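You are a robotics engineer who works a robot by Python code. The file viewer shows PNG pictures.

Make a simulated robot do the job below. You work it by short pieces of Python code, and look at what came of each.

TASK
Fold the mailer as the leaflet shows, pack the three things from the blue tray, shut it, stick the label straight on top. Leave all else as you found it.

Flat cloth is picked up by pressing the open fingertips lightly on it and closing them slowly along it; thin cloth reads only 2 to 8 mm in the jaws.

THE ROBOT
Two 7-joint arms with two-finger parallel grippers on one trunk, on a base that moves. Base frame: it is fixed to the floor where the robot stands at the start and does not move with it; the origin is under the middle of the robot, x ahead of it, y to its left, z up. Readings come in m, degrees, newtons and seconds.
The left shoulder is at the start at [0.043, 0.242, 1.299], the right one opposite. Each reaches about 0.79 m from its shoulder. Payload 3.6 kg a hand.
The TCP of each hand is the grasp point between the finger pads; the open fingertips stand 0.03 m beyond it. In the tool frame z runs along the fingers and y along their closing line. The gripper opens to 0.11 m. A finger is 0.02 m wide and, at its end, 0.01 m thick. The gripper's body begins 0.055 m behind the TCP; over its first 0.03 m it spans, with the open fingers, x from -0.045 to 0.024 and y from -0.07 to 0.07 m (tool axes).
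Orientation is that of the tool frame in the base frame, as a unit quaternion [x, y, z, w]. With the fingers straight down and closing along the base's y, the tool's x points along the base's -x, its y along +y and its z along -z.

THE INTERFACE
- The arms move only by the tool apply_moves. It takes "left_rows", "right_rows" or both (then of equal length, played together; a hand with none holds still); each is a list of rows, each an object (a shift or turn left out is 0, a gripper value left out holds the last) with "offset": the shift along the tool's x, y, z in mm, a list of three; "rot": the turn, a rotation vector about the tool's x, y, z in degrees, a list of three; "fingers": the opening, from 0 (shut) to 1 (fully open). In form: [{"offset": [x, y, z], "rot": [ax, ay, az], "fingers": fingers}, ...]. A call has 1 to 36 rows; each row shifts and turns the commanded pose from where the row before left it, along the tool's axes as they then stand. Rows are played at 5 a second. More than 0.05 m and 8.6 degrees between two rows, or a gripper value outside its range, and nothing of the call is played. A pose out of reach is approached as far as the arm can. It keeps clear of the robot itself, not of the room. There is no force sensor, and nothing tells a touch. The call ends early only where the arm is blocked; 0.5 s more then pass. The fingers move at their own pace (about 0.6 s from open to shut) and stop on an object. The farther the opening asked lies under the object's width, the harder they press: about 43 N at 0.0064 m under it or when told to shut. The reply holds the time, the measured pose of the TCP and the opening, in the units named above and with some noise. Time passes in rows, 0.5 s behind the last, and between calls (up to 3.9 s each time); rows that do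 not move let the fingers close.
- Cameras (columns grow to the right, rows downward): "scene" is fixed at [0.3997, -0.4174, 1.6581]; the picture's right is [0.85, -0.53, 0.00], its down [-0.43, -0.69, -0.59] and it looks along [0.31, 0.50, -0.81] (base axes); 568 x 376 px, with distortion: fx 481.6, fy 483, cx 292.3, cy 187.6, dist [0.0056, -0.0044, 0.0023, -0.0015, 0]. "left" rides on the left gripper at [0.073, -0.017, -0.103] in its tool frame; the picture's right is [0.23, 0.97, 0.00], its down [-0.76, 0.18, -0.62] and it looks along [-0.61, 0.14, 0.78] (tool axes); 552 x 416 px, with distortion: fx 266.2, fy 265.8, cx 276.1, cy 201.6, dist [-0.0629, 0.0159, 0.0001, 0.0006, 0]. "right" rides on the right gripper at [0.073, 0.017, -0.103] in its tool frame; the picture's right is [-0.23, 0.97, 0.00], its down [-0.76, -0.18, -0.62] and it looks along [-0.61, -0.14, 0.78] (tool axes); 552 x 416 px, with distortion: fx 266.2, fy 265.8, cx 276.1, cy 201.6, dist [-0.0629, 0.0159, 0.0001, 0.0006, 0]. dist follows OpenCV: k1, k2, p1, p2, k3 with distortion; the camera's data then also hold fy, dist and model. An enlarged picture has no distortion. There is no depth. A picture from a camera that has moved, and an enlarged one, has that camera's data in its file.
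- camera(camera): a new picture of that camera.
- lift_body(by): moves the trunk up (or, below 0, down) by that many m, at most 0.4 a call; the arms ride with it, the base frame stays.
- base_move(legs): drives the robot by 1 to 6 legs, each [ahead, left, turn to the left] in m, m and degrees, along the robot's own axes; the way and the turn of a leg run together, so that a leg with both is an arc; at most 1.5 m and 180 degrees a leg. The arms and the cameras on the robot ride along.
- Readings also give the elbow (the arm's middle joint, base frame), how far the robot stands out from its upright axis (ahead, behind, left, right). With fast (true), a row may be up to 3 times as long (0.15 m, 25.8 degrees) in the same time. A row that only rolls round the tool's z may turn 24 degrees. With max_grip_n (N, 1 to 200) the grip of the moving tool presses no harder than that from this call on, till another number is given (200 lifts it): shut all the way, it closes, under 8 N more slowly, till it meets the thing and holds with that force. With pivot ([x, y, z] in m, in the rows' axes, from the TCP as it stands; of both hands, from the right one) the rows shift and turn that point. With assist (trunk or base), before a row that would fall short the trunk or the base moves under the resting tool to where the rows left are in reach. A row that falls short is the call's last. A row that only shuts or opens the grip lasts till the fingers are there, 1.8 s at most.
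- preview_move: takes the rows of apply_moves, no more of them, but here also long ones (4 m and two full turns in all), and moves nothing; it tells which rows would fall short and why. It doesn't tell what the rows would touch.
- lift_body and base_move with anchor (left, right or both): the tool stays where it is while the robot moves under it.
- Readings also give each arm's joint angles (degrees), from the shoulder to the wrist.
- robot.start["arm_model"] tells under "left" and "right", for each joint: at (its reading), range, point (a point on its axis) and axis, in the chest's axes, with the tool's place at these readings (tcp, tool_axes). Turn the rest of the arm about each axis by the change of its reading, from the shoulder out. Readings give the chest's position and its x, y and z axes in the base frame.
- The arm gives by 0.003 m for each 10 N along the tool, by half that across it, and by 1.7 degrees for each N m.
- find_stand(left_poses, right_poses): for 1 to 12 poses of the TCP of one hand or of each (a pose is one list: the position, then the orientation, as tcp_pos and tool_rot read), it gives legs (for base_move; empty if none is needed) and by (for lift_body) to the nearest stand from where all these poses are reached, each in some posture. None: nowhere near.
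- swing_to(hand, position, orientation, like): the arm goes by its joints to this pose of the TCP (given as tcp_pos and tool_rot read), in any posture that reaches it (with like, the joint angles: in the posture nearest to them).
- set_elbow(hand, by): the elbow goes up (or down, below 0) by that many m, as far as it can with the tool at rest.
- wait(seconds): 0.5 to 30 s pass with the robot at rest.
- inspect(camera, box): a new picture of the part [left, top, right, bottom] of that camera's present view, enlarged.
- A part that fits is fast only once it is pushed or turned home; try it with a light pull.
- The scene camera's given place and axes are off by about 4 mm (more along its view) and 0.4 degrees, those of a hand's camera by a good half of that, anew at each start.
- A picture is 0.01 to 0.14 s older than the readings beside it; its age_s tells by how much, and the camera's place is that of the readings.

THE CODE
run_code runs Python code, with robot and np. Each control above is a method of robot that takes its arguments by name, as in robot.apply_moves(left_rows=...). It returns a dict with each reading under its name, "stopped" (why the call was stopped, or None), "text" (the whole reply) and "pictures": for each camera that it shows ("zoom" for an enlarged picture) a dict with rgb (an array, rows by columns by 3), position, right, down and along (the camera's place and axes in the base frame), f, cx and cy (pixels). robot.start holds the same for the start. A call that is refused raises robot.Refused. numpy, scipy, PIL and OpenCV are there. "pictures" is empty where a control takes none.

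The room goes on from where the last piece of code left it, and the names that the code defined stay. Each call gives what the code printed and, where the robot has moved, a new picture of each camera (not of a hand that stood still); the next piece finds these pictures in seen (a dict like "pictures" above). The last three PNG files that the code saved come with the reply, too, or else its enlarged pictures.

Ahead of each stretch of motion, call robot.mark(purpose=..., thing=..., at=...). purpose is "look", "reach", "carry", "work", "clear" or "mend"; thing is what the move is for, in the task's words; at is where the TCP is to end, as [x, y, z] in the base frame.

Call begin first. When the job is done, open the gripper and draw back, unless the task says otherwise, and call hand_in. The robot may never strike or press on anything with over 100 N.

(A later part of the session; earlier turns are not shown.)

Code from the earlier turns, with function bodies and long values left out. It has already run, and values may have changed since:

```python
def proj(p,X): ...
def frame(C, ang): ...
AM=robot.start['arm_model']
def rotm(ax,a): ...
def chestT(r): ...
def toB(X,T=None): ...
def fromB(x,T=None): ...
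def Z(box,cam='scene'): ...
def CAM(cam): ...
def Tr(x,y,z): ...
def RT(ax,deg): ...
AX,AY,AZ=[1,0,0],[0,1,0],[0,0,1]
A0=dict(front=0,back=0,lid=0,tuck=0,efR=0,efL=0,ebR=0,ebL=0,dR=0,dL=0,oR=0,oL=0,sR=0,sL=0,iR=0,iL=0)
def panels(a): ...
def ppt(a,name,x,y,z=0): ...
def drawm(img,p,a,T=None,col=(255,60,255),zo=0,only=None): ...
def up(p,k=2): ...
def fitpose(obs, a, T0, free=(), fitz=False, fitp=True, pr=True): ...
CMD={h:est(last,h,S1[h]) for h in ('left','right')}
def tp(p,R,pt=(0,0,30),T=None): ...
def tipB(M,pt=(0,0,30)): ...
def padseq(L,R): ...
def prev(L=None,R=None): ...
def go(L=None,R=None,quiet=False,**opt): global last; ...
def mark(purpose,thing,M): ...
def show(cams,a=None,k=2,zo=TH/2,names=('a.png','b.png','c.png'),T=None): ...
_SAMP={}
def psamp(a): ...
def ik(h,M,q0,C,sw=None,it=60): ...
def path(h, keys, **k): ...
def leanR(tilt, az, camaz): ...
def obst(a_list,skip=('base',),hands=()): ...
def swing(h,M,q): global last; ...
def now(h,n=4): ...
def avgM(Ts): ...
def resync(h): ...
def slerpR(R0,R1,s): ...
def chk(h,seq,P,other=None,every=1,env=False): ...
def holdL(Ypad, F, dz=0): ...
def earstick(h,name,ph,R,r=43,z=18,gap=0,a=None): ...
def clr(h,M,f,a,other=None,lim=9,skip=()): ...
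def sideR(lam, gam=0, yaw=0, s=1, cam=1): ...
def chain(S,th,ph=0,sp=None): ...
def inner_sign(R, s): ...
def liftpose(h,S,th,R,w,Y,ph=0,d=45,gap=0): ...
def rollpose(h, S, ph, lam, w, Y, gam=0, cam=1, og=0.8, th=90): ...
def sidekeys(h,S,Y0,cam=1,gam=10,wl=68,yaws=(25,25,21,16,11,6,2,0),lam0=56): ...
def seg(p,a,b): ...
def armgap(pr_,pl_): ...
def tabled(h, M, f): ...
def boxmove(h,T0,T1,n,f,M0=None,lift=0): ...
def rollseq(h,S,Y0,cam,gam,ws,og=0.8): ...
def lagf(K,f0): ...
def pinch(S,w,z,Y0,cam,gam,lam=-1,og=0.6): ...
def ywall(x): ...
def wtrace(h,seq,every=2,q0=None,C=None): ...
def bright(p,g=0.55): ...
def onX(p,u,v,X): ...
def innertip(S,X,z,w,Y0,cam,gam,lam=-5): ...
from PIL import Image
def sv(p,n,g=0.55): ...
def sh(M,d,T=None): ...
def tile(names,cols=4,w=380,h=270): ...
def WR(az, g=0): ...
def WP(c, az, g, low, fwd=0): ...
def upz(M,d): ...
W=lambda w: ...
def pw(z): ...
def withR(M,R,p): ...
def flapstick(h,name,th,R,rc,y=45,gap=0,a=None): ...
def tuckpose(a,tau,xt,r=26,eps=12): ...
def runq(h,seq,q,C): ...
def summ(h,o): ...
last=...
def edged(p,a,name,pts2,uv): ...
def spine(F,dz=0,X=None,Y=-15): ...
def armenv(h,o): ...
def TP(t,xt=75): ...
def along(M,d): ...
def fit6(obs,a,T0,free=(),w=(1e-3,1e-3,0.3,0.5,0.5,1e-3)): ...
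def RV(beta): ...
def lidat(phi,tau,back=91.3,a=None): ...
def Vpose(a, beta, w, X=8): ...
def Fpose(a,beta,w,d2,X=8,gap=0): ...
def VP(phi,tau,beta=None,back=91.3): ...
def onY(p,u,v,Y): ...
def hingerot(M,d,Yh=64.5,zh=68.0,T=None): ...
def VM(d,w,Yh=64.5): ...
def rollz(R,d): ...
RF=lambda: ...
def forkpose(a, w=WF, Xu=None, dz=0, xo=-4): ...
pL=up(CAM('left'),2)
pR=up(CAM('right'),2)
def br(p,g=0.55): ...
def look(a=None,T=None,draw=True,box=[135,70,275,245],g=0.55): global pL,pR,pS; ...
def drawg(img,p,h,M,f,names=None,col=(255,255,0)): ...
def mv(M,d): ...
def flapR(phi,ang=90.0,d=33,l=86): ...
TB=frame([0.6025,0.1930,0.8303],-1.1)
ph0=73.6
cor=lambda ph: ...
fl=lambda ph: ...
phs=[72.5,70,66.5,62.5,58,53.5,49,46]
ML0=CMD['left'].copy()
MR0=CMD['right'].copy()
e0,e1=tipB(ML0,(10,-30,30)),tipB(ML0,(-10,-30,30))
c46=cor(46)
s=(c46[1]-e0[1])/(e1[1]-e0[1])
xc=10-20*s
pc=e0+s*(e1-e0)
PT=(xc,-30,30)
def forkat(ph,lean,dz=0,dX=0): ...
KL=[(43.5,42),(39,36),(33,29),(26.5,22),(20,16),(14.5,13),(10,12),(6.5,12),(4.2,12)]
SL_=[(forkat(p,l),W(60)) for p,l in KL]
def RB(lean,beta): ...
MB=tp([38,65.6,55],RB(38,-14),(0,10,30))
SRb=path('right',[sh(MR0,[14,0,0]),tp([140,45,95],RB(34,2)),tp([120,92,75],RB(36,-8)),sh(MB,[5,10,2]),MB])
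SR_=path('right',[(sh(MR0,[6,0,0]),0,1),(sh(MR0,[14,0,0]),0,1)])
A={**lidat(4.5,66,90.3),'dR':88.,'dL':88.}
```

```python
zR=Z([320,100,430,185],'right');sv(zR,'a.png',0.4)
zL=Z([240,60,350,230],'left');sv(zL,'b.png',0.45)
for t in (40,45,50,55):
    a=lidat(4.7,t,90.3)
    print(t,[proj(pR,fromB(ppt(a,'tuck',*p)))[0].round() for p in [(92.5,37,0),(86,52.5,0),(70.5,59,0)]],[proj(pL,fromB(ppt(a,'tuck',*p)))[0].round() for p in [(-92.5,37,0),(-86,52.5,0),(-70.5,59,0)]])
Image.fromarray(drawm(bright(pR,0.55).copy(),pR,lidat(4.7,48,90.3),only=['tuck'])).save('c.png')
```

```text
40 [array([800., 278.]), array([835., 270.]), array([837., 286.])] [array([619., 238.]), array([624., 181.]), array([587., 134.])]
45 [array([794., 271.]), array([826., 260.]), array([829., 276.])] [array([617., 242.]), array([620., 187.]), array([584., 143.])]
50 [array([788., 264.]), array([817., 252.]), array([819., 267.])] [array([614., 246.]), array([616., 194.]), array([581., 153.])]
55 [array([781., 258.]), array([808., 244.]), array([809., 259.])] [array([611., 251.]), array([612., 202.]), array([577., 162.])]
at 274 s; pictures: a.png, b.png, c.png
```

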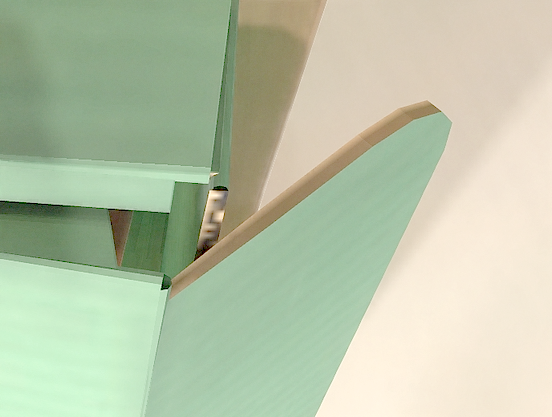

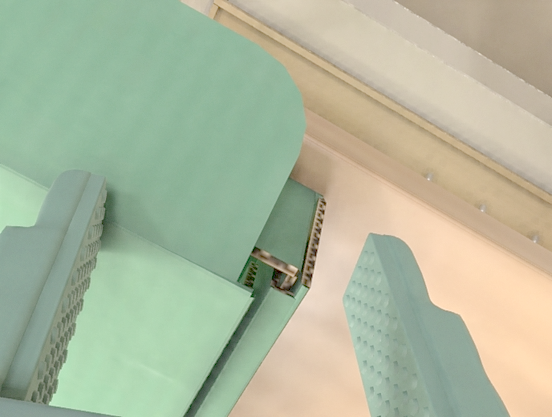

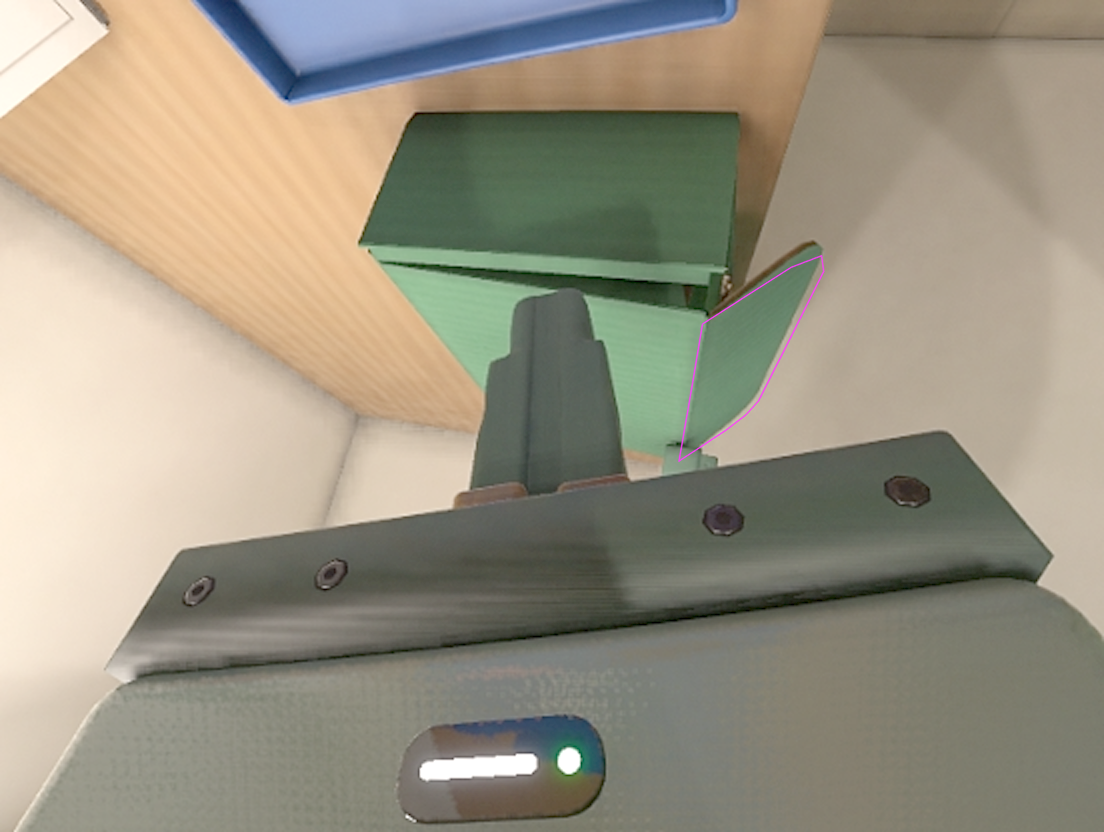

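```python
M=sh(CMD['left'],[0,-0.2,-2.6])
mark('work','mailer lid',M)
r=go([(M,W(60))],None)
pR=up(CAM('right'),2)
zR=Z([320,100,430,185],'right');sv(zR,'a.png',0.4)
zL=Z([240,60,350,230],'left');sv(zL,'b.png',0.45)
Image.fromarray(drawm(bright(pR,0.55).copy(),pR,lidat(3.7,42,90.3),only=['tuck'])).save('c.png')
```

```text
left tip [-86.  -68.7  69.8] aim [-86.1 -69.5  67.9] drot [ 0.3 -0.1  0.3] w 0.0599 elbow [0.3166, 0.4843, 1.0052] q [57.5, 33.7, -44.5, 107.1, 120.7, -135.5, 106.5]
right tip [123.6 -18.3  98.9] aim [123.1 -19.7  99. ] drot [-0.1  0.   0. ] w 0.0 elbow [0.5017, -0.329, 1.095] q [79.6, 43.4, -80.2, 125.2, 79.4, -77.1, 21.2]
t 274.4 stopped None chest [0.1651, 0.0493, 1.1735] out [0.53, 0.31, 0.474, 0.501]
at 274 s; pictures: scene, a.png, b.png, c.png
```

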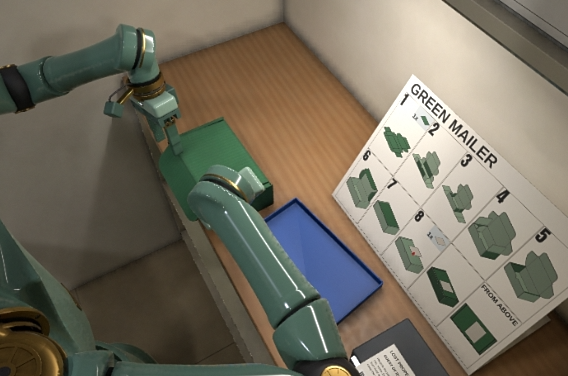

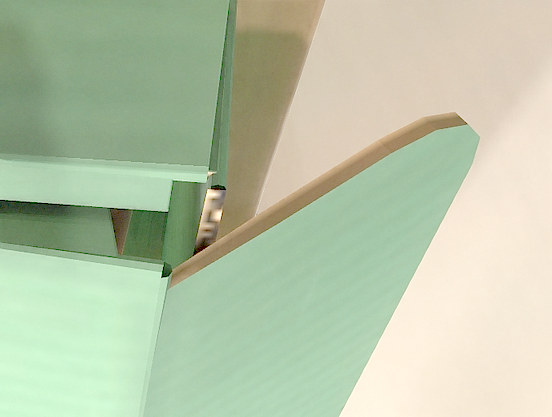

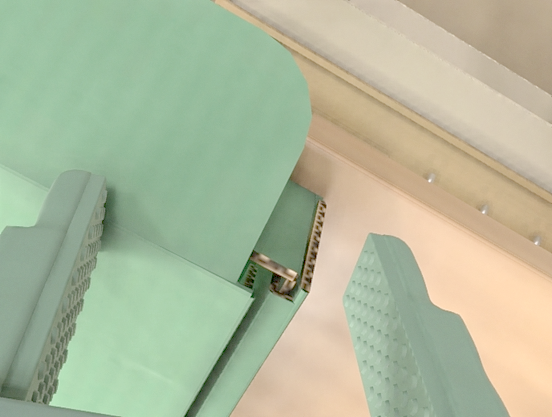

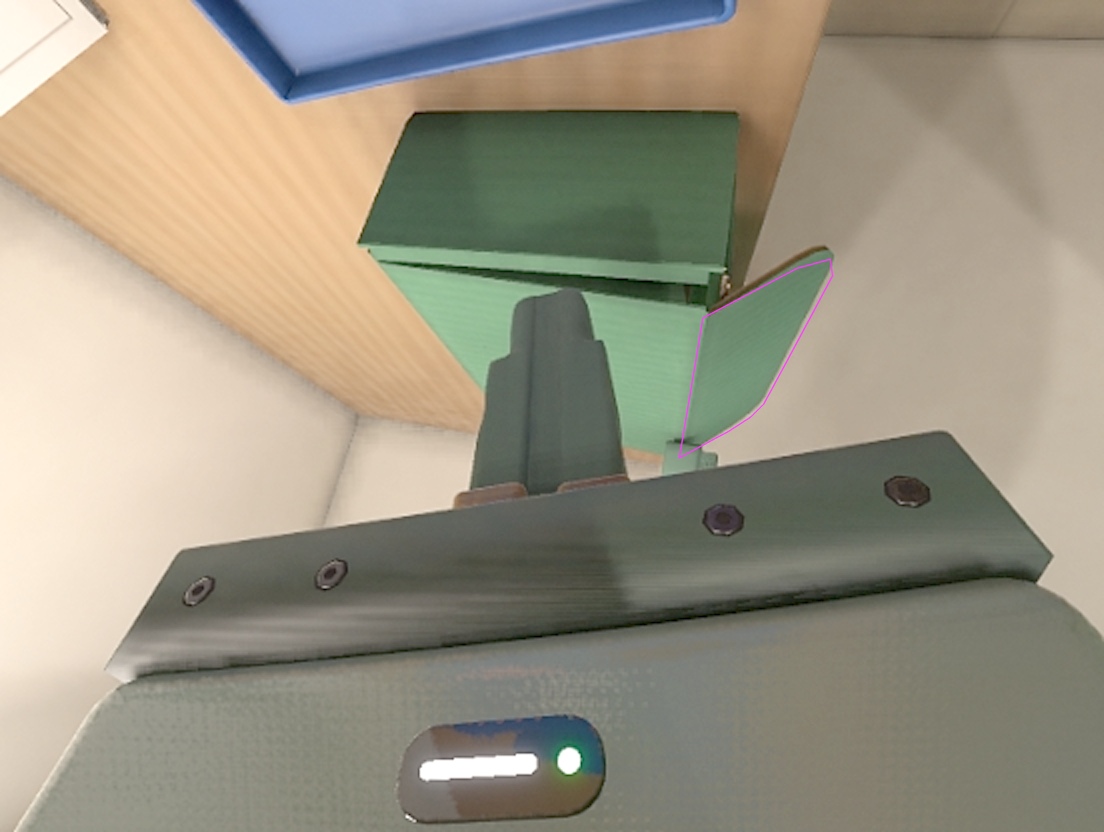

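```python
SL_=[(forkat(p,12),W(60)) for p in (5,9,15,21,26)]
mark('work','mailer lid',SL_[-1][0])
r=go(SL_,None)
A={**lidat(26,56,90.3),'dR':88.,'dL':88.}
look(A)
```

```text
left tip [-85.1 -57.9 116.7] aim [-86.1 -57.  116.4] drot [-0.   0.2  0.2] w 0.0597 elbow [0.3404, 0.4904, 1.0422] q [67.2, 34.1, -48.2, 104.8, 129.6, -137.8, 111.1]
right tip [124.3 -18.7  99.2] aim [123.1 -19.7  99. ] drot [-0.2  0.1 -0. ] w 0.0 elbow [0.5017, -0.329, 1.095] q [79.6, 43.4, -80.1, 125.3, 79.5, -77.2, 21.3]
t 275.8 stopped None chest [0.1645, 0.048, 1.1738] out [0.545, 0.31, 0.475, 0.501]
at 276 s; pictures: scene, left, a.png, b.png, c.png
```

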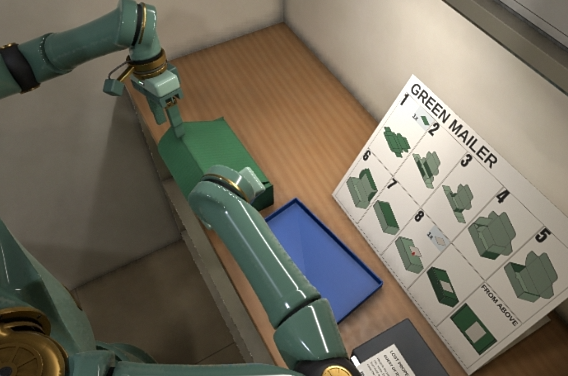

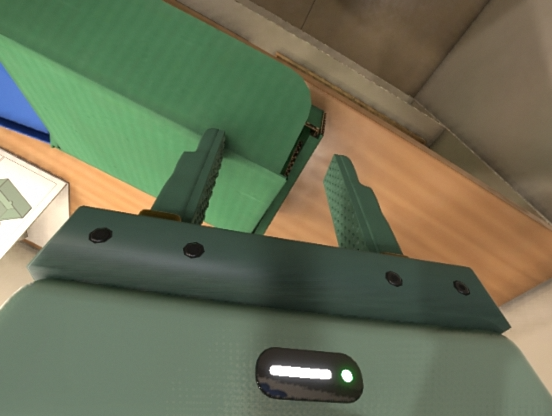

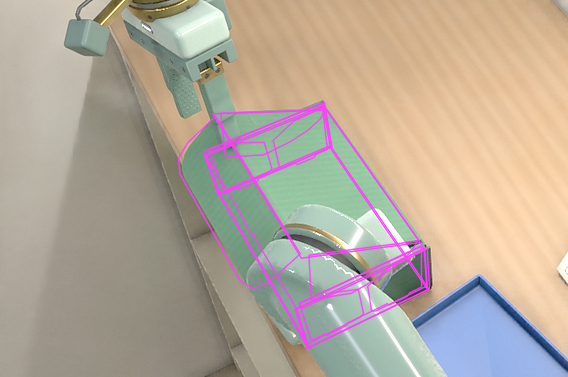

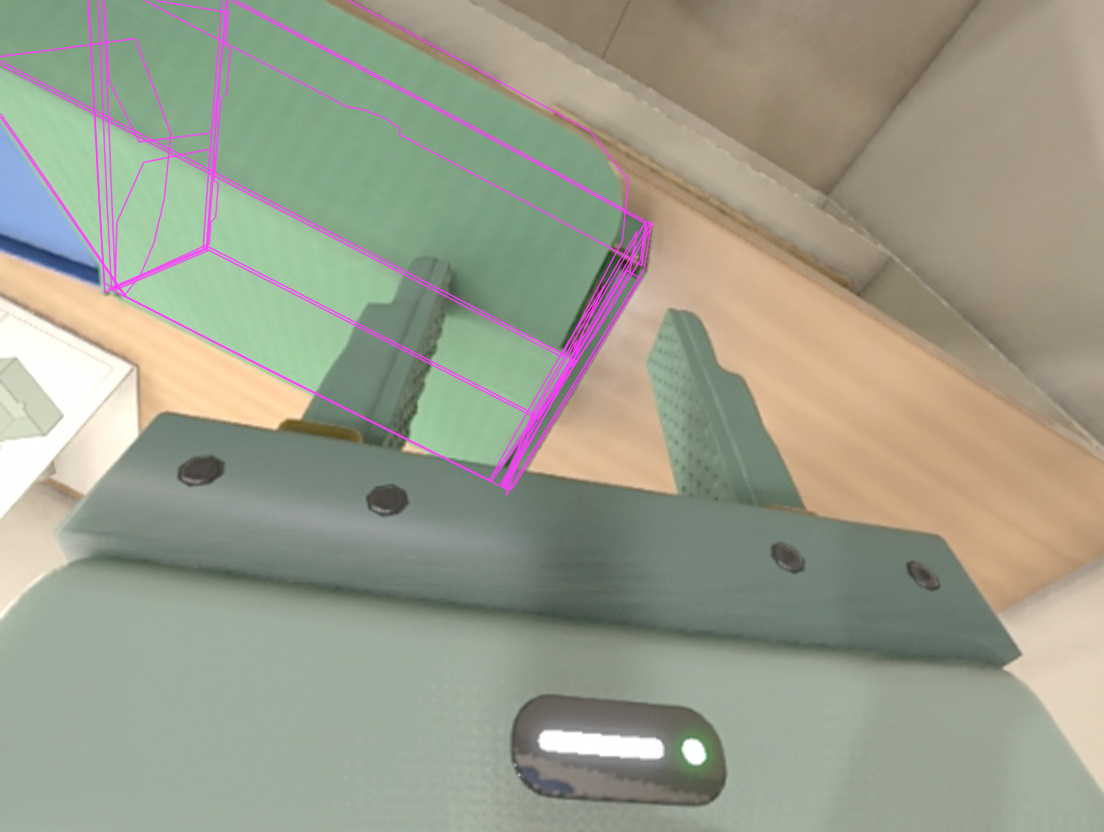

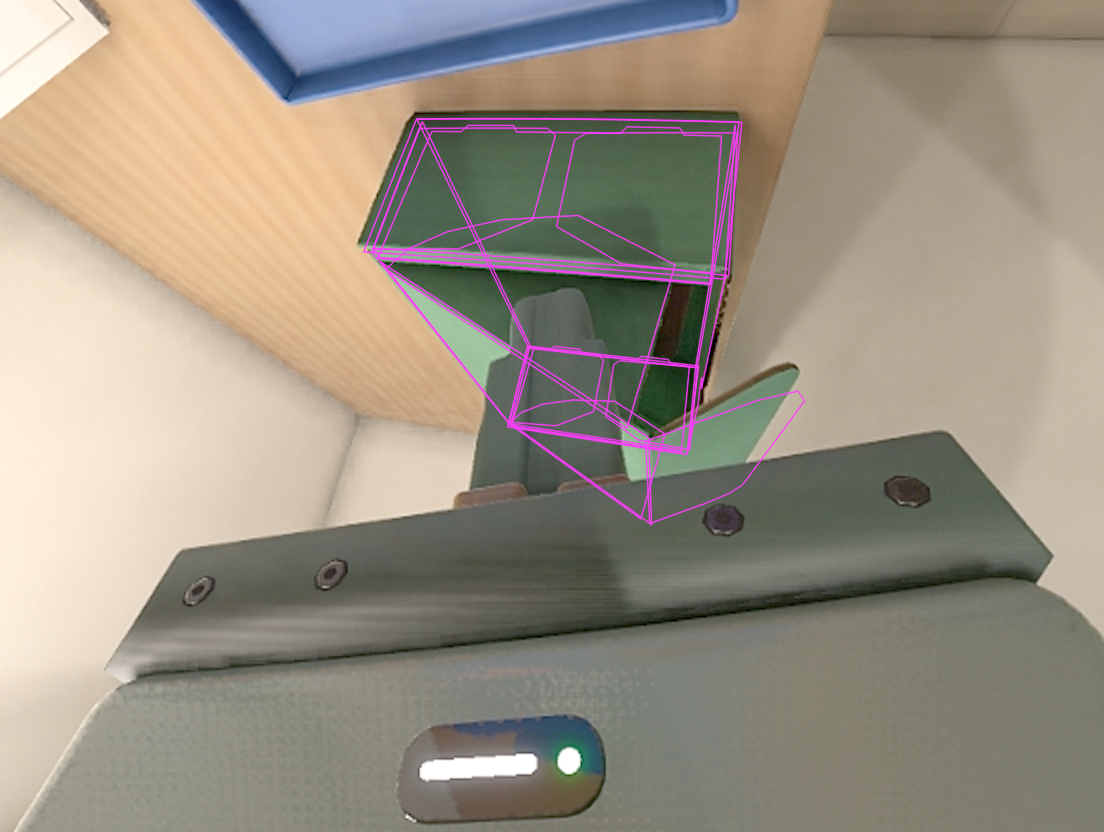

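```python
zR=Z([300,120,420,240],'right');sv(zR,'a.png',0.4)
obsR=[(pR,359,243,'oR',67,65,-1.15),(pR,740,114,'base',108.5,-65,-1),(pR,414,113,'base',108.5,65,-1),(pR,728,270,'oR',67,-65,-1.15),(pR,650,437,'lid',97,125.8,0)]
Tr_,Ar=fitpose(obsR,A,TB,free=('lid',),fitz=False)
print('phi',180-Ar['back']-Ar['lid'])
im=bright(zR,0.45).copy()
for t,c in ((58,(255,0,0)),(64,(255,0,255)),(70,(0,0,255))): drawm(im,zR,{**Ar,'tuck':t},T=Tr_,col=c,only=['tuck'])
Image.fromarray(im).save('b.png')
im=bright(pL,0.55).copy()
for t,c in ((58,(255,0,0)),(64,(255,0,255)),(70,(0,0,255))): drawm(im,pL,{**Ar,'tuck':t},T=Tr_,col=c,only=['tuck','front'])
Image.fromarray(im[:500,300:800]).resize((1000,1000)).save('c.png')
```

```text
d [-0.04 -0.94  0.13 -0.  ] C [0.6025 0.1921 0.8303] ang -0.97 {'lid': np.float64(64.3)} res [-0.1  1.2  0.8 -0.6 -0.2 -0.8 -1.   0.7  0.4  0.3]
phi 25.416927537717243
at 276 s; pictures: a.png, b.png, c.png
```

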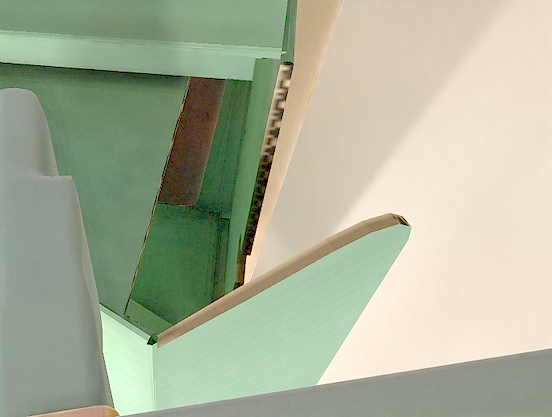

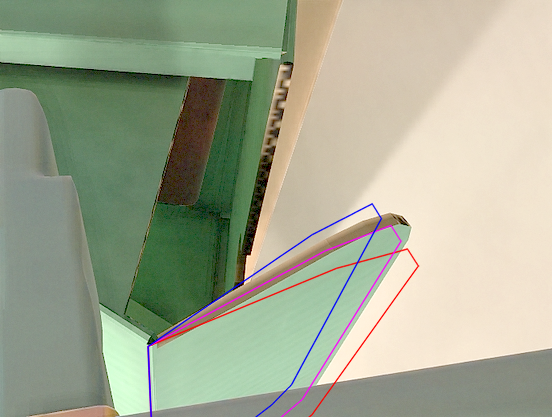

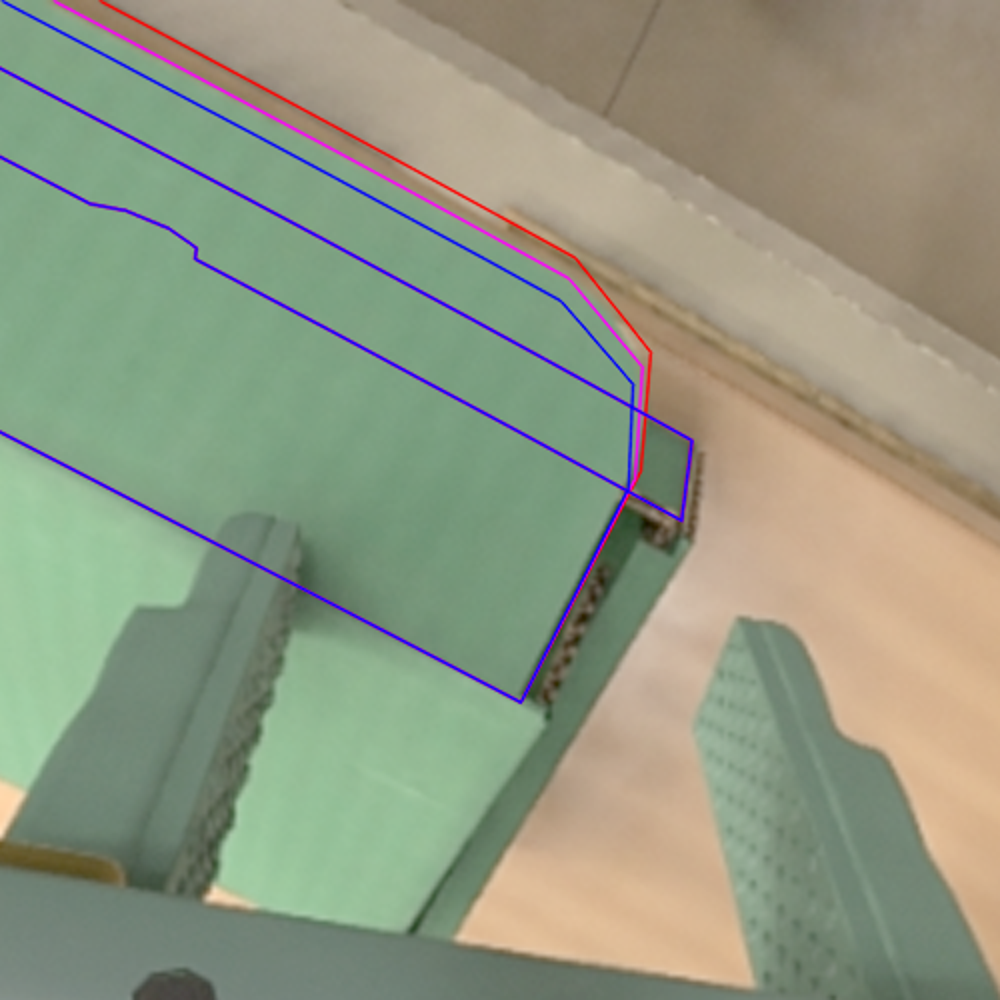

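```python
TB=frame([0.6025,0.1925,0.8303],-1.05)
SL_=[(sh(CMD['left'],cor(p)-cor(26)+[0,0,dz]),W(60)) for p,dz in ((21,0),(13,0),(7,0),(4.2,-1.5),(3.5,-4),(3.0,-5.3))]
print([tipB(M).round(1) for M,f in SL_])
mark('work','mailer lid',SL_[-1][0])
r=go(SL_,None)
pR=up(CAM('right'),2)
zR=Z([320,100,430,185],'right');sv(zR,'a.png',0.4)
zL=Z([240,60,350,230],'left');sv(zL,'b.png',0.45)
im=bright(zR,0.45).copy()
for t,c in ((28,(255,0,0)),(34,(255,0,255)),(40,(0,0,255))): drawm(im,zR,lidat(2.5,t,90.3),col=c,only=['tuck'])
Image.fromarray(im).save('c.png')
```

```text
[array([-86.7, -61.3, 106.3]), array([-86.7, -66.4,  89.6]), array([-86.7, -68.7,  76.6]), array([-86.7, -69.3,  69. ]), array([-86.7, -69.4,  64.9]), array([-86.7, -69.4,  62.5])]
left tip [-87.  -69.9  68.1] aim [-86.7 -69.4  62.5] drot [ 0.5 -0.4  0.2] w 0.06 elbow [0.3178, 0.4823, 1.0015] q [56.5, 33.5, -43.8, 107.0, 119.7, -134.9, 105.4]
right tip [123.4 -20.2  99.6] aim [122.6 -19.8  99. ] drot [0.  0.1 0.1] w 0.0 elbow [0.4987, -0.3288, 1.0931] q [79.4, 43.3, -80.2, 125.1, 79.2, -77.0, 21.1]
t 277.5 stopped None chest [0.163, 0.0494, 1.1746] out [0.529, 0.31, 0.474, 0.501]
at 277 s; pictures: scene, left, a.png, b.png, c.png
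```

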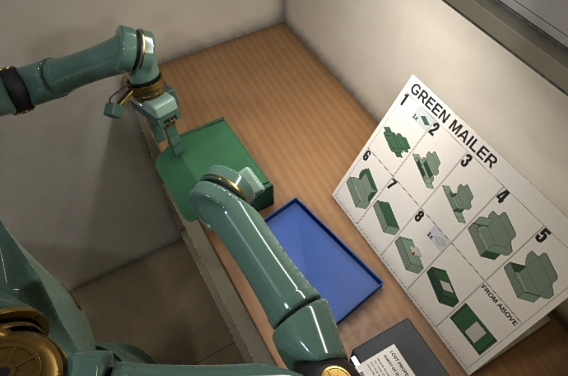

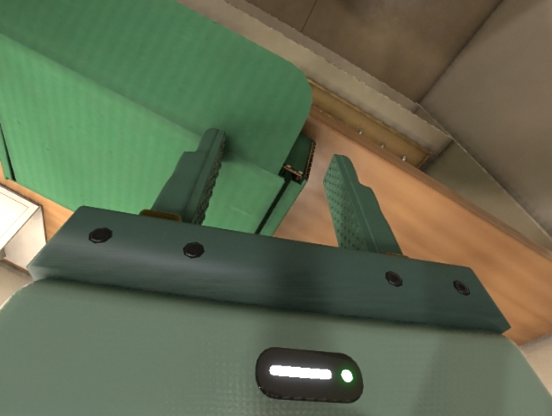

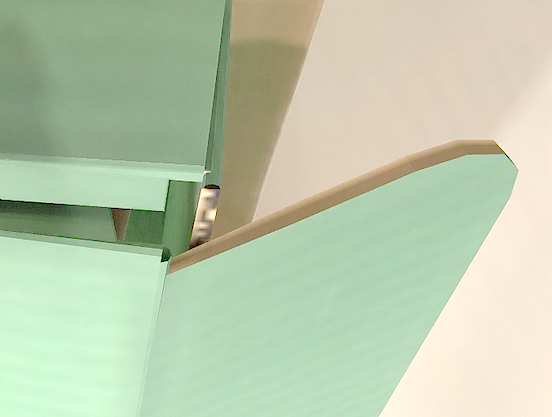

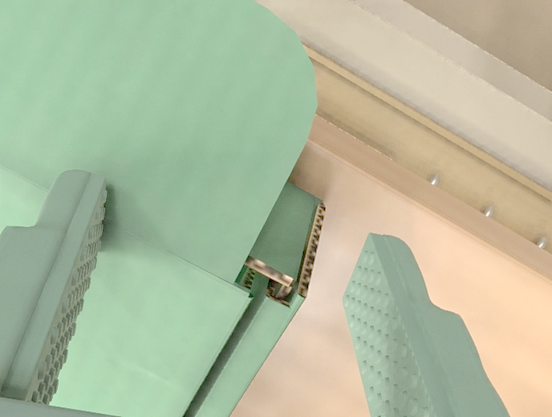

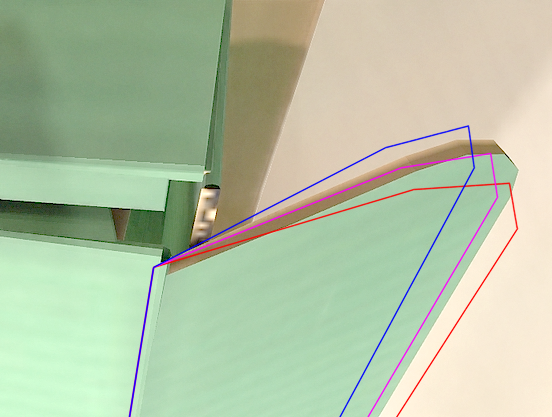

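```python
_panels0=panels
def panels(a):
    P=_panels0(a);a={**A0,**a};Ld=P['lid'][0]
    P['lid']=(Ld,[(-97,0),(97,0),(97,125.8),(-97,125.8)])
    P['tuck']=(Ld@Tr(0,125.8,0)@RT(AX,a['tuck']),[(-92.5,0),(92.5,0),(92.5,37),(86,53),(70.5,59.5),(-70.5,59.5),(-86,53),(-92.5,37)])
    return P
_SAMP.pop('lid',None);_SAMP.pop('tuck',None)
def RLt(beta,lean,camaz): return TB[:3,:3]@rotm(AX,np.radians(beta))@TB[:3,:3].T@leanR(lean,180,camaz)
def Tpose(ph,tau,R,w,d=36,X=25,gap=0):
    p=ppt(lidat(ph,tau,90.3),'tuck',X,d,-1.15-gap);s=1 if (TB[:3,:3].T@R)[1,1]<0 else -1
    return tp(p,R,(0,s*w/2,30))
resync('right')
for camaz in (0,180):
    R=RLt(20,0,camaz);print('camaz',camaz,(TB[:3,:3].T@R).round(2).tolist())
    keys=[forkat(p,12) for p in (5,14,26,37,46,52)]+[Tpose(47,53,R,75,gap=25),Tpose(47,53,R,75),Tpose(35,80,R,75),Tpose(31,106,R,75),Tpose(20,103,R,75)]
    S=path('left',keys);print(len(S));wtrace('left',S,every=5)
```

```text
camaz 0 [[1.0, 0.0, 0.0], [0.0, -0.94, 0.34], [0.0, -0.34, -0.94]]
22
0 [  58.   33.  -45.  106.  121. -136.  106.] wall w/e/g [253.  87. 256.] elb [0.32 0.48 1.01]  
5 [  77.   30.  -50.   94.  135. -141.  110.] wall w/e/g [253.  94. 256.] elb [0.37 0.48 1.08]  
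10 [  81.   30.  -56.  106.  122. -128.  149.] wall w/e/g [309.  95. 305.] elb [0.38 0.47 1.1 ]  
15 [  92.   22.  -71.  110.  115. -124.  196.] wall w/e/g [401. 130. 410.] elb [0.41 0.44 1.15]  LIM
20 [  82.   21.  -75.  110.   98. -119.  200.] wall w/e/g [412. 137. 420.] elb [0.4  0.43 1.09]  LIM
21 [  78.   22.  -76.  111.   94. -118.  199.] wall w/e/g [412. 136. 420.] elb [0.39 0.43 1.07]  LIM
camaz 180 [[-1.0, 0.0, 0.0], [0.0, 0.94, 0.34], [0.0, 0.34, -0.94]]
26
0 [  58.   33.  -45.  106.  121. -136.  106.] wall w/e/g [253.  87. 256.] elb [0.32 0.48 1.01]  
5 [  77.   30.  -50.   94.  135. -141.  110.] wall w/e/g [253.  94. 256.] elb [0.37 0.48 1.08]  
10 [  80.   24.  -53.   98.  138. -152.   93.] wall w/e/g [313. 119. 311.] elb [0.39 0.45 1.09]  
15 [  80.   16.  -54.  104.  139. -163.   77.] wall w/e/g [384. 159. 355.] elb [0.41 0.41 1.09]  LIM
20 [  75.   11.  -52.  110.  140. -177.   58.] wall w/e/g [412. 184. 367.] elb [0.41 0.39 1.06]  LIM
25 [  50.    5.  -43.  111.  129. -195.   56.] wall w/e/g [412. 232. 367.] elb [0.35 0.34 0.95]  LIM
at 277 s; pictures: none, as the robot has not moved
```

```python
def qend(h,S,q0=None):
    C=chestT(last);q=np.array(last[h+'_joint angles']) if q0 is None else q0;rg=np.array(AM[h]['range']);mg=999;eb=0
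    for M,f in S:
        q,e,pts=ik(h,M,q,C);mg=min(mg,np.minimum(q-rg[:,0],rg[:,1]-q).min());eb=max(eb,e)
    return q,mg,eb
for camaz in (0,-20,180,200):
  for lean in (20,35):
    for beta in (5,20):
        R=RLt(beta,lean,camaz)
        keys=[forkat(p,12) for p in (26,52)]+[Tpose(47,53,R,75,gap=25),Tpose(31,106,R,75),Tpose(20,103,R,75),Tpose(0,90,R,75)]
        S=path('left',keys);q,mg,eb=qend('left',S);print(camaz,lean,beta,len(S),q.round(),round(mg),round(eb,4))
```

```text
0 20 5 21 [  66.   25.  -64.   98.  102. -102.  171.] -12 0.0
0 20 20 21 [ 56.  28. -57. 111.  83. -99. 170.] -14 0.0
0 35 5 21 [ 56.  28. -53.  96. 106. -94. 156.] -1 0.0
0 35 20 21 [ 45.  29. -44. 108.  90. -90. 150.] 2 0.0
-20 20 5 18 [  63.   22.  -60.   98.  101. -107.  154.] 4 0.0
-20 20 20 18 [  53.   25.  -54.  112.   83. -103.  152.] 3 0.0
-20 35 5 19 [  54.   24.  -48.   97.  105. -100.  139.] 15 0.0
-20 35 20 18 [ 43.  25. -40. 109.  90. -96. 133.] 18 0.0
180 20 5 24 [  39.   -7.  -17.   98.  129. -194.   33.] -30 0.0001
180 20 20 25 [  27.  -19.   -8.  111.  124. -211.   27.] -47 0.0001
180 35 5 25 [  36.  -15.    0.   96.  123. -188.   14.] -24 0.0001
180 35 20 26 [  30.  -30.   12.  108.  118. -201.    2.] -37 0.0
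200 20 5 22 [  37.   -9.  -13.   98.  115. -185.   39.] -21 0.0001
200 20 20 22 [  26.  -31.    3.  111.  112. -212.   32.] -48 0.0
200 35 5 22 [  35.  -15.    2.   95.  109. -174.   18.] -10 0.0001
200 35 20 23 [  31.  -32.   17.  107.   74. -159.  -24.] -9 0.0001
at 277 s; pictures: none, as the robot has not moved
```

```python
RT_=RLt(8,35,-17);print((TB[:3,:3].T@RT_).round(2))
WT=76
def Tp(ph,tau,d=36,X=32,gap=0,w=WT):
    return tp(ppt(lidat(ph,tau,90.3),'tuck',X,d,-1.15-gap),RT_,(-10,w/2,30))
R0=forkat(40,12)[:3,:3]
Mpre=Tp(47,53,gap=17)
print(tipB(forkat(50,12)),tipB(Mpre))
KL=[(forkat(4.5,12),None,1),(forkat(10,12),None,1),(forkat(19,12),None,1),(forkat(29,12),None,1),(forkat(38,12),None,1),(forkat(45,12),None,1),(sh(forkat(50,12),[2,0,3]),None,1),
    (tp([-55,-25,190],slerpR(R0,RT_,0.33)),W(WT),3),(tp([10,-22,196],slerpR(R0,RT_,0.7)),None,3),(Mpre,None,3)]
SL_=path('left',KL)
Rb=RB(38,-14)
from scipy.optimize import brentq
ro=brentq(lambda d:(TB[:3,:3].T@rollz(Rb,d))[1,0],-30,30);Rb=rollz(Rb,ro);print(ro,(TB[:3,:3].T@Rb).round(2))
MB=tp([40,65.4,55],Rb,(0,10,30))
Ra=CMD['right'][:3,:3]
KR=[(sh(CMD['right'],[0,0,0]),0,3),(tp([138,45,92],slerpR(Ra,Rb,0.4)),0,3),(tp([118,92,74],slerpR(Ra,Rb,0.8)),0,2),(sh(MB,[25,13,4]),0,2),(sh(MB,[3,8,0]),0,1),(sh(MB,[0,3,0]),0,1)]
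SR_=path('right',KR)
print(len(SL_),len(SR_))
a=lidat(48,53,90.3)
L_,R_=padseq(SL_,SR_)
for i,((M,f),(M2,f2)) in enumerate(zip(L_,R_)):
    if i>=6: print(i,tipB(M).round(),clr('left',M,f,a,other=('right',M2,f2),lim=10),tipB(M2).round(),clr('right',M2,f2,a,lim=8))
for p,t in ((47,53),(36,57),(33,80),(31,106),(24,105),(19,102)):
    M=Tp(p,t);print(p,t,tipB(M,(-10,WT/2,30)).round(1),clr('left',M,W(WT),lidat(p,t,90.3),other=('right',MB,0),lim=9))
print(qend('left',SL_+path('left',[Tp(47,53),Tp(31,106),Tp(19,102),Tp(0,90)],start=Mpre)),qend('right',SR_))
wtrace('left',SL_,every=4);prev(SL_,SR_)
```

```text
[[ 0.78 -0.24  0.57]
 [-0.37 -0.92  0.11]
 [ 0.5  -0.3  -0.81]]
[-86.1322 -24.7309 157.6327] [ 48.9345 -28.4005 189.8338]
-8.7268788127104 [[ 0.78  0.12 -0.62]
 [ 0.   -0.98 -0.19]
 [-0.63  0.15 -0.76]]
16 12
6 [-84. -25. 161.] {'tip-|lid': 5.3, 'tip-|tuck': 5.3} [131.  74.  84.] {}
7 [-78. -25. 172.] {} [118.  92.  74.] {}
8 [-68. -25. 183.] {} [93. 91. 65.] {}
9 [-55. -25. 190.] {} [64. 88. 58.] {}
10 [-36. -24. 193.] {} [42. 83. 54.] {}
11 [-11. -23. 195.] {} [39. 78. 54.] {'tip+|back': 3.5, 'tip+|lid': 4.9, 'fin+|back': 4.7, 'fin+|lid': 4.7}
12 [ 10. -22. 196.] {} [39. 78. 54.] {'tip+|back': 3.5, 'tip+|lid': 4.9, 'fin+|back': 4.7, 'fin+|lid': 4.7}
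13 [ 25. -23. 195.] {} [39. 78. 54.] {'tip+|back': 3.5, 'tip+|lid': 4.9, 'fin+|back': 4.7, 'fin+|lid': 4.7}
14 [ 39. -25. 193.] {} [39. 78. 54.] {'tip+|back': 3.5, 'tip+|lid': 4.9, 'fin+|back': 4.7, 'fin+|lid': 4.7}
15 [ 49. -28. 190.] {} [39. 78. 54.] {'tip+|back': 3.5, 'tip+|lid': 4.9, 'fin+|back': 4.7, 'fin+|lid': 4.7}
47 53 [ 32.  -58.1 156.5] {'tip+|tuck': -0.2}
36 57 [ 32.  -72.1 129.3] {'tip+|tuck': 0.5}
33 80 [ 32.  -67.2 110.1] {'tip+|tuck': 0.5, 'tip-|hand': 29.9}
31 106 [ 32.  -54.6  97.5] {'tip+|tuck': 0.4, 'fin+|tuck': 8.7, 'tip-|hand': 21.0}
24 105 [ 32.  -58.   82.9] {'tip+|tuck': 0.4, 'fin+|tuck': 6.5}
19 102 [ 32.  -60.8  72.5] {'tip+|front': 2.8, 'tip+|tuck': 0.4, 'fin+|tuck': 5.8, 'tip-|lid': 8.0}
(array([ 53.1264,  24.4127, -49.1494, 100.6029, 101.0536, -97.4637,
       143.3962]), np.float64(11.832155078135855), np.float64(8.835792435475423e-06)) (array([ 78.9968,  18.6687, -75.9193,  62.9006, 125.7553, -76.758 ,
       -26.1219]), np.float64(18.874038439625792), np.float64(7.717588575570467e-05))
0 [  58.   33.  -45.  106.  121. -136.  106.] wall w/e/g [253.  87. 256.] elb [0.32 0.48 1.01]  
4 [  72.   33.  -49.  100.  133. -139.  111.] wall w/e/g [253.  85. 256.] elb [0.35 0.49 1.06]  
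8 [  79.   31.  -51.   94.  138. -135.  121.] wall w/e/g [251.  90. 247.] elb [0.37 0.48 1.09]  
12 [  78.   26.  -51.   97.  130. -118.  144.] wall w/e/g [289. 110. 280.] elb [0.38 0.46 1.08]  
15 [  73.   26.  -50.  104.  120. -107.  160.] wall w/e/g [309. 114. 306.] elb [0.38 0.46 1.06]  
left_rows 16 max step 23.4 7.7
right_rows 16 max step 33.6 5.9
every row is in reach
at 277 s; pictures: scene
```

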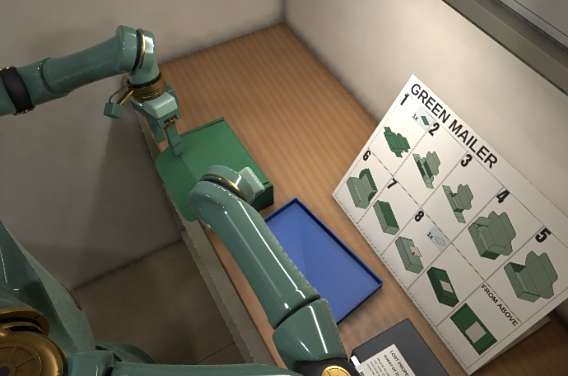

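```python
mark('reach','mailer tuck and back wall',Mpre)
r=go(SL_,SR_)
A={**lidat(46,53,90.3),'dR':88.,'dL':88.}
look(A)
```

```text
left tip [ 51.  -27.6 189.7] aim [ 48.9 -28.4 189.8] drot [-0.  -0.1  0.2] w 0.0763 elbow [0.3756, 0.4631, 1.0735] q [75.2, 27.2, -53.5, 103.9, 119.8, -102.6, 158.9]
right tip [39.  76.3 51.8] aim [38.8 78.2 53.5] drot [-0.  -0.1  0. ] w 0.0 elbow [0.5277, -0.201, 1.0674] q [77.6, 18.5, -73.5, 63.6, 123.8, -78.1, -24.8]
t 281.1 stopped None chest [0.1637, 0.0484, 1.1743] out [0.654, 0.31, 0.437, 0.39]
at 281 s; pictures: scene, right, left, a.png, b.png, c.png
```

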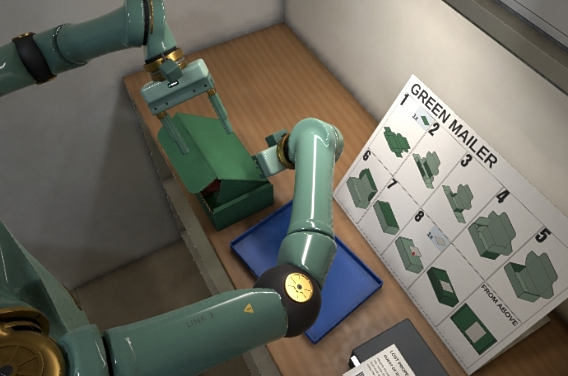

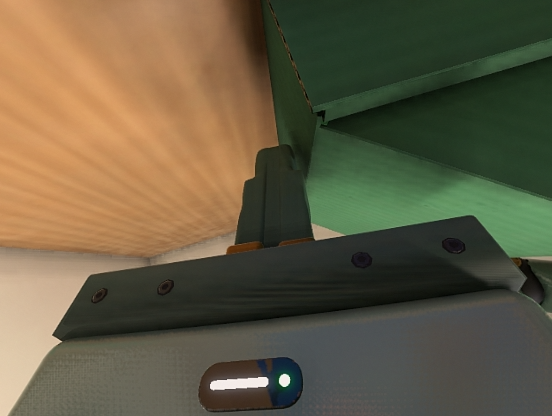

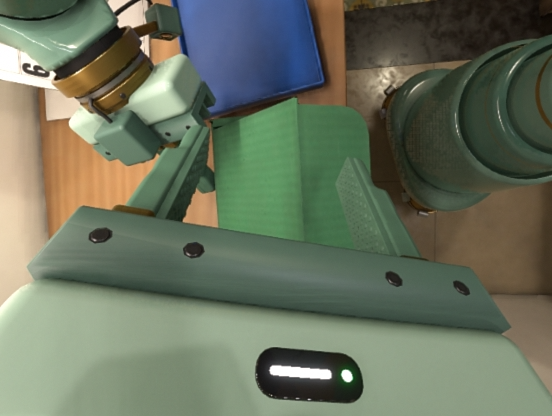

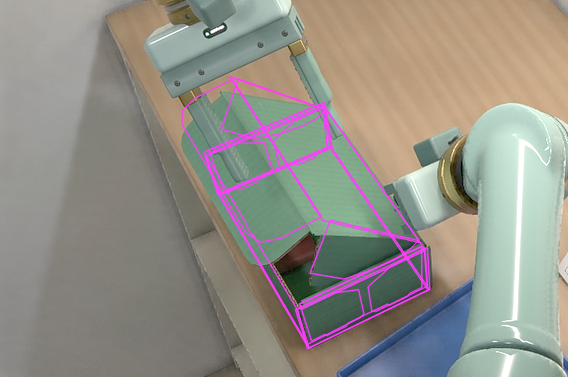

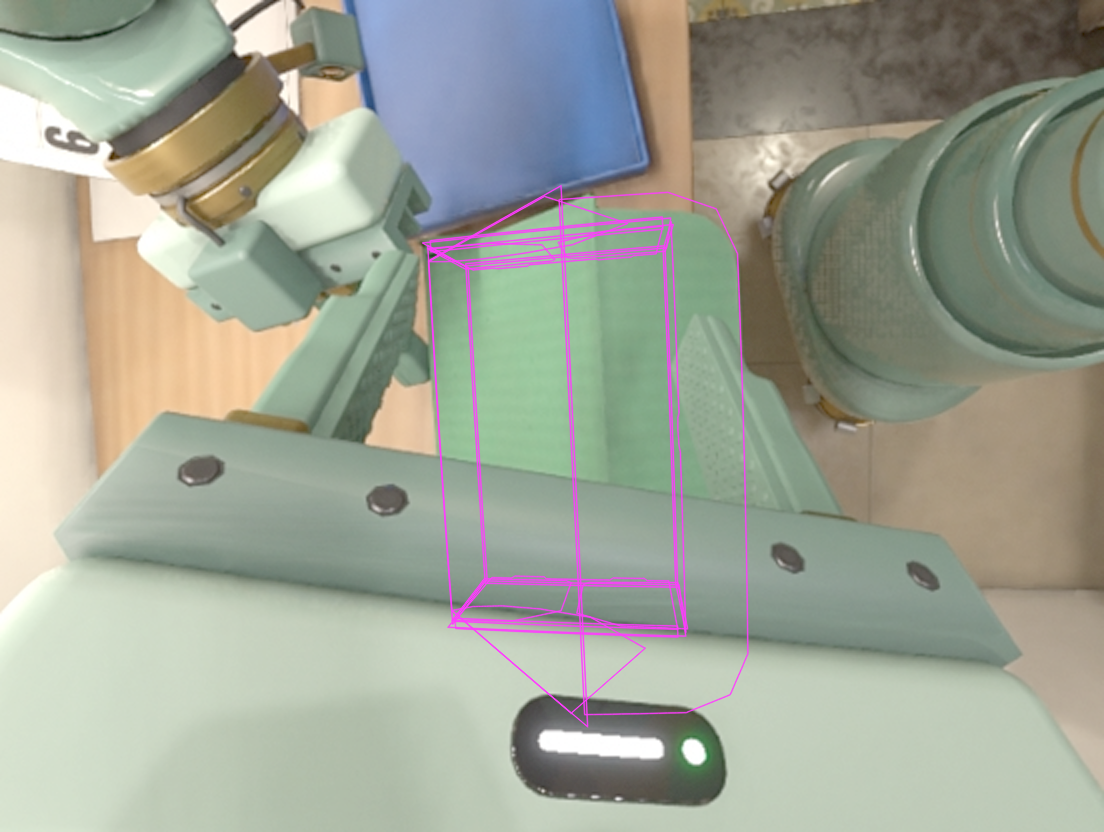

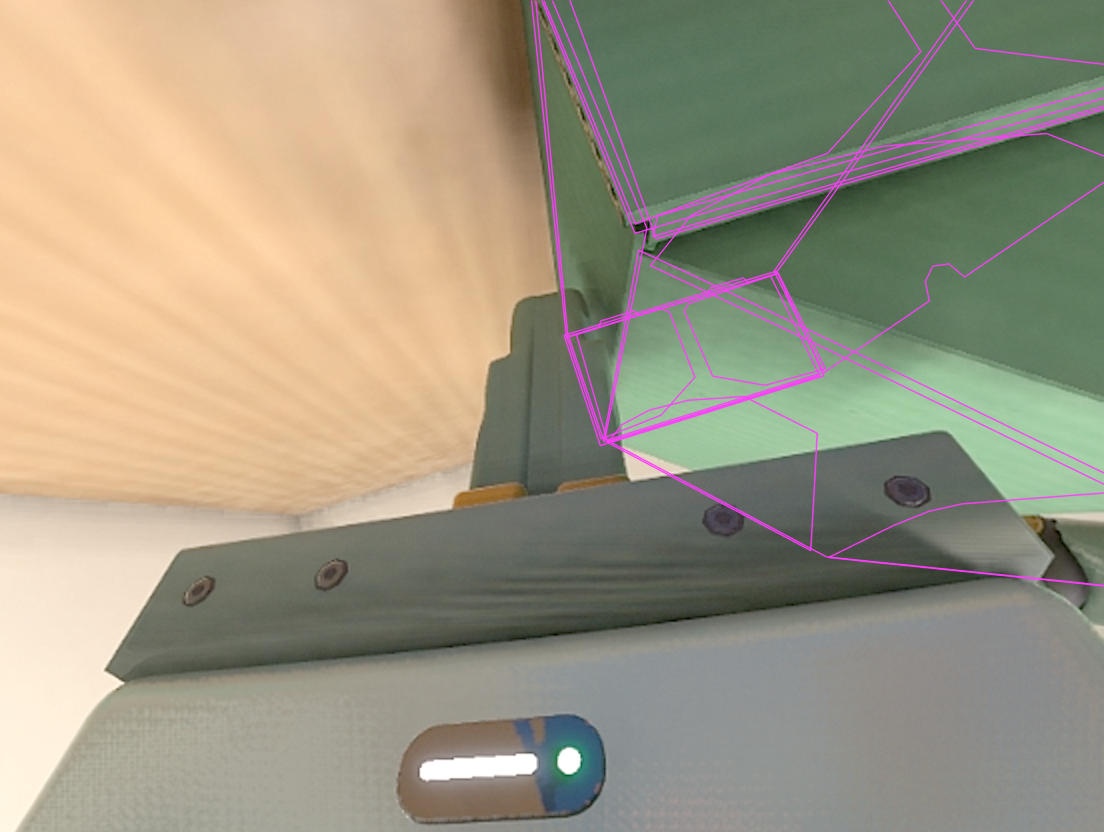

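```python
zS=Z([180,160,285,235]);sv(zS,'a.png',0.5)
zL=Z([200,85,385,200],'left');sv(zL,'b.png',0.6)
zR=Z([240,90,350,230],'right');sv(zR,'c.png',0.45)
```

```text
at 281 s; pictures: a.png, b.png, c.png
```

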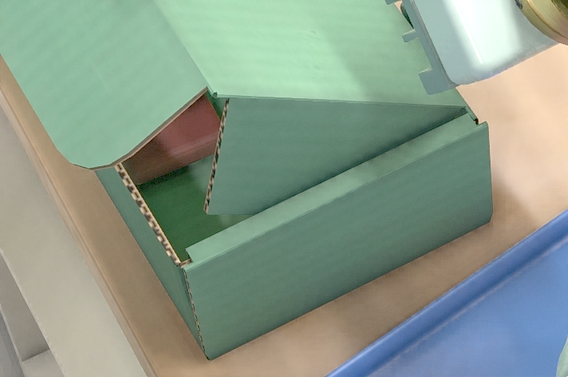

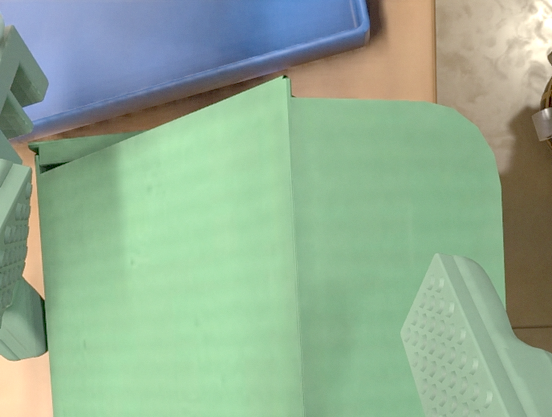

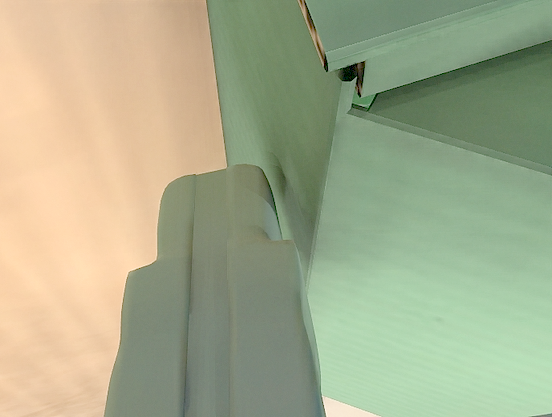

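```python
obs=[(zS,181,263,'front',105,-65.5,0),(zS,209,359,'base',108.5,-65,-1),(zS,492,221,'base',108.5,65,-1),(zS,487,124,'oR',67,65,-1.15),(zS,213,95,'lid',97,125.8,0),(zS,207,211,'dR',57,97,0),(zS,227,98,'dR',0,117,0),(zS,74,166,'tuck',70.5,59.5,0),
(zL,286,77,'lid',97,125.8,0),(zL,29,145,'oR',67,65,-1.15),(zL,500,180,'tuck',70.5,59.5,0),(zR,327,68,'oR',67,65,-1.15),(zR,350,110,'lid',97,0,-1.15)]
T4,A4=fitpose(obs,{**lidat(38,53,90.3),'dR':88.},TB,free=('lid','tuck','front'))
print('phi',180-A4['back']-A4['lid'])
Ts,As=fitpose([o for o in obs if o[0] is zS],{**lidat(38,53,90.3),'dR':88.},TB,free=('lid','tuck','front'))
_=show([br(zS,0.5),br(zL,0.6),br(zR,0.45)],A4,T=T4,zo=0)
ER=now('right',6);print('right contact edge',toB(ER[:3,:3]@np.array([10,10,30])/1000+ER[:3,3],T4),toB(ER[:3,:3]@np.array([-10,10,30])/1000+ER[:3,3],T4))
```

```text
d [-0.38  0.29  0.95 -0.  ] C [0.6021 0.1928 0.8303] ang -0.1 {'lid': np.float64(52.5), 'tuck': np.float64(69.4), 'front': np.float64(90.2)} res [ 0.6  1.2 -1.1  2.7 -1.1  0.7 -1.2  0.4 -0.   1.1  0.6  1.9  1.9  0.3
 -2.6 -2.4  1.1 -0.6  0.2 -0.1 -2.8  1.6  0.1  1.2 -2.7  2.4]
phi 37.202964119456524
d [ 2.14  1.72  0.26 -0.  ] C [0.6046 0.1942 0.8303] ang -0.79 {'lid': np.float64(53.6), 'tuck': np.float64(73.6), 'front': np.float64(89.3)} res [-0.2 -0.4 -1.   0.5 -0.4 -0.3 -0.4 -0.5 -0.7  1.1  0.9  1.3  1.3  0.2
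  0.5 -1.8]
right contact edge [49.4654 66.4275 46.2665] [33.8705 66.6763 58.7859]
at 281 s; pictures: a.png, b.png, c.png
```

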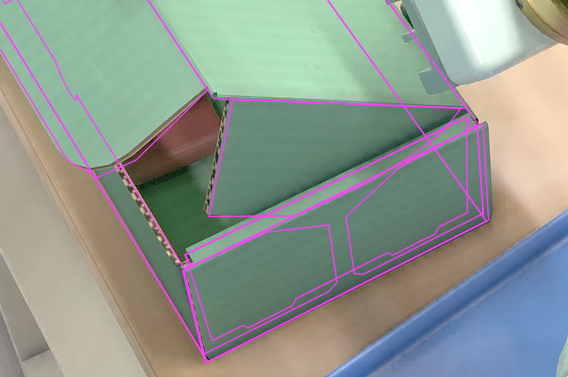

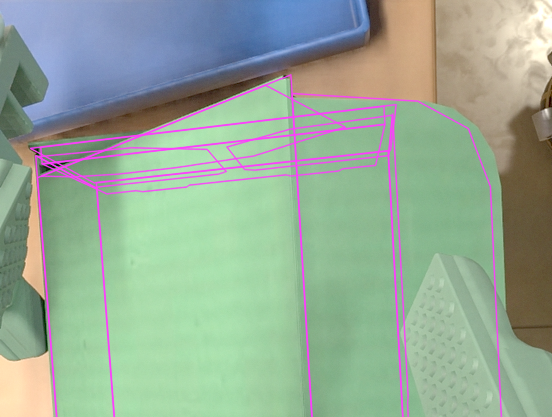

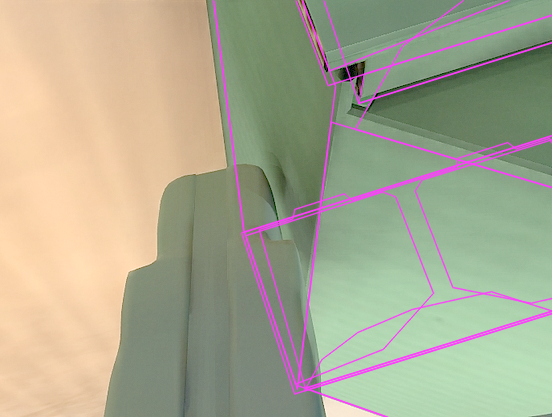

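```python
zS2=Z([165,125,245,205])
im=bright(zS2,0.6).copy()
for t,c in ((55,(255,0,0)),(65,(255,0,255)),(75,(0,0,255))): drawm(im,zS2,{**As,'tuck':t},T=Ts,col=c,only=['tuck'],zo=-1.15)
Image.fromarray(im).resize((1136,754)).save('a.png')
zS3=Z([150,100,210,160]);im=bright(zS3,0.6).copy()
for t,c in ((55,(255,0,0)),(65,(255,0,255)),(75,(0,0,255))): drawm(im,zS3,{**As,'tuck':t},T=Ts,col=c,only=['tuck'],zo=-1.15)
Image.fromarray(im).resize((1136,754)).save('b.png')
```

```text
at 281 s; pictures: a.png, b.png
```

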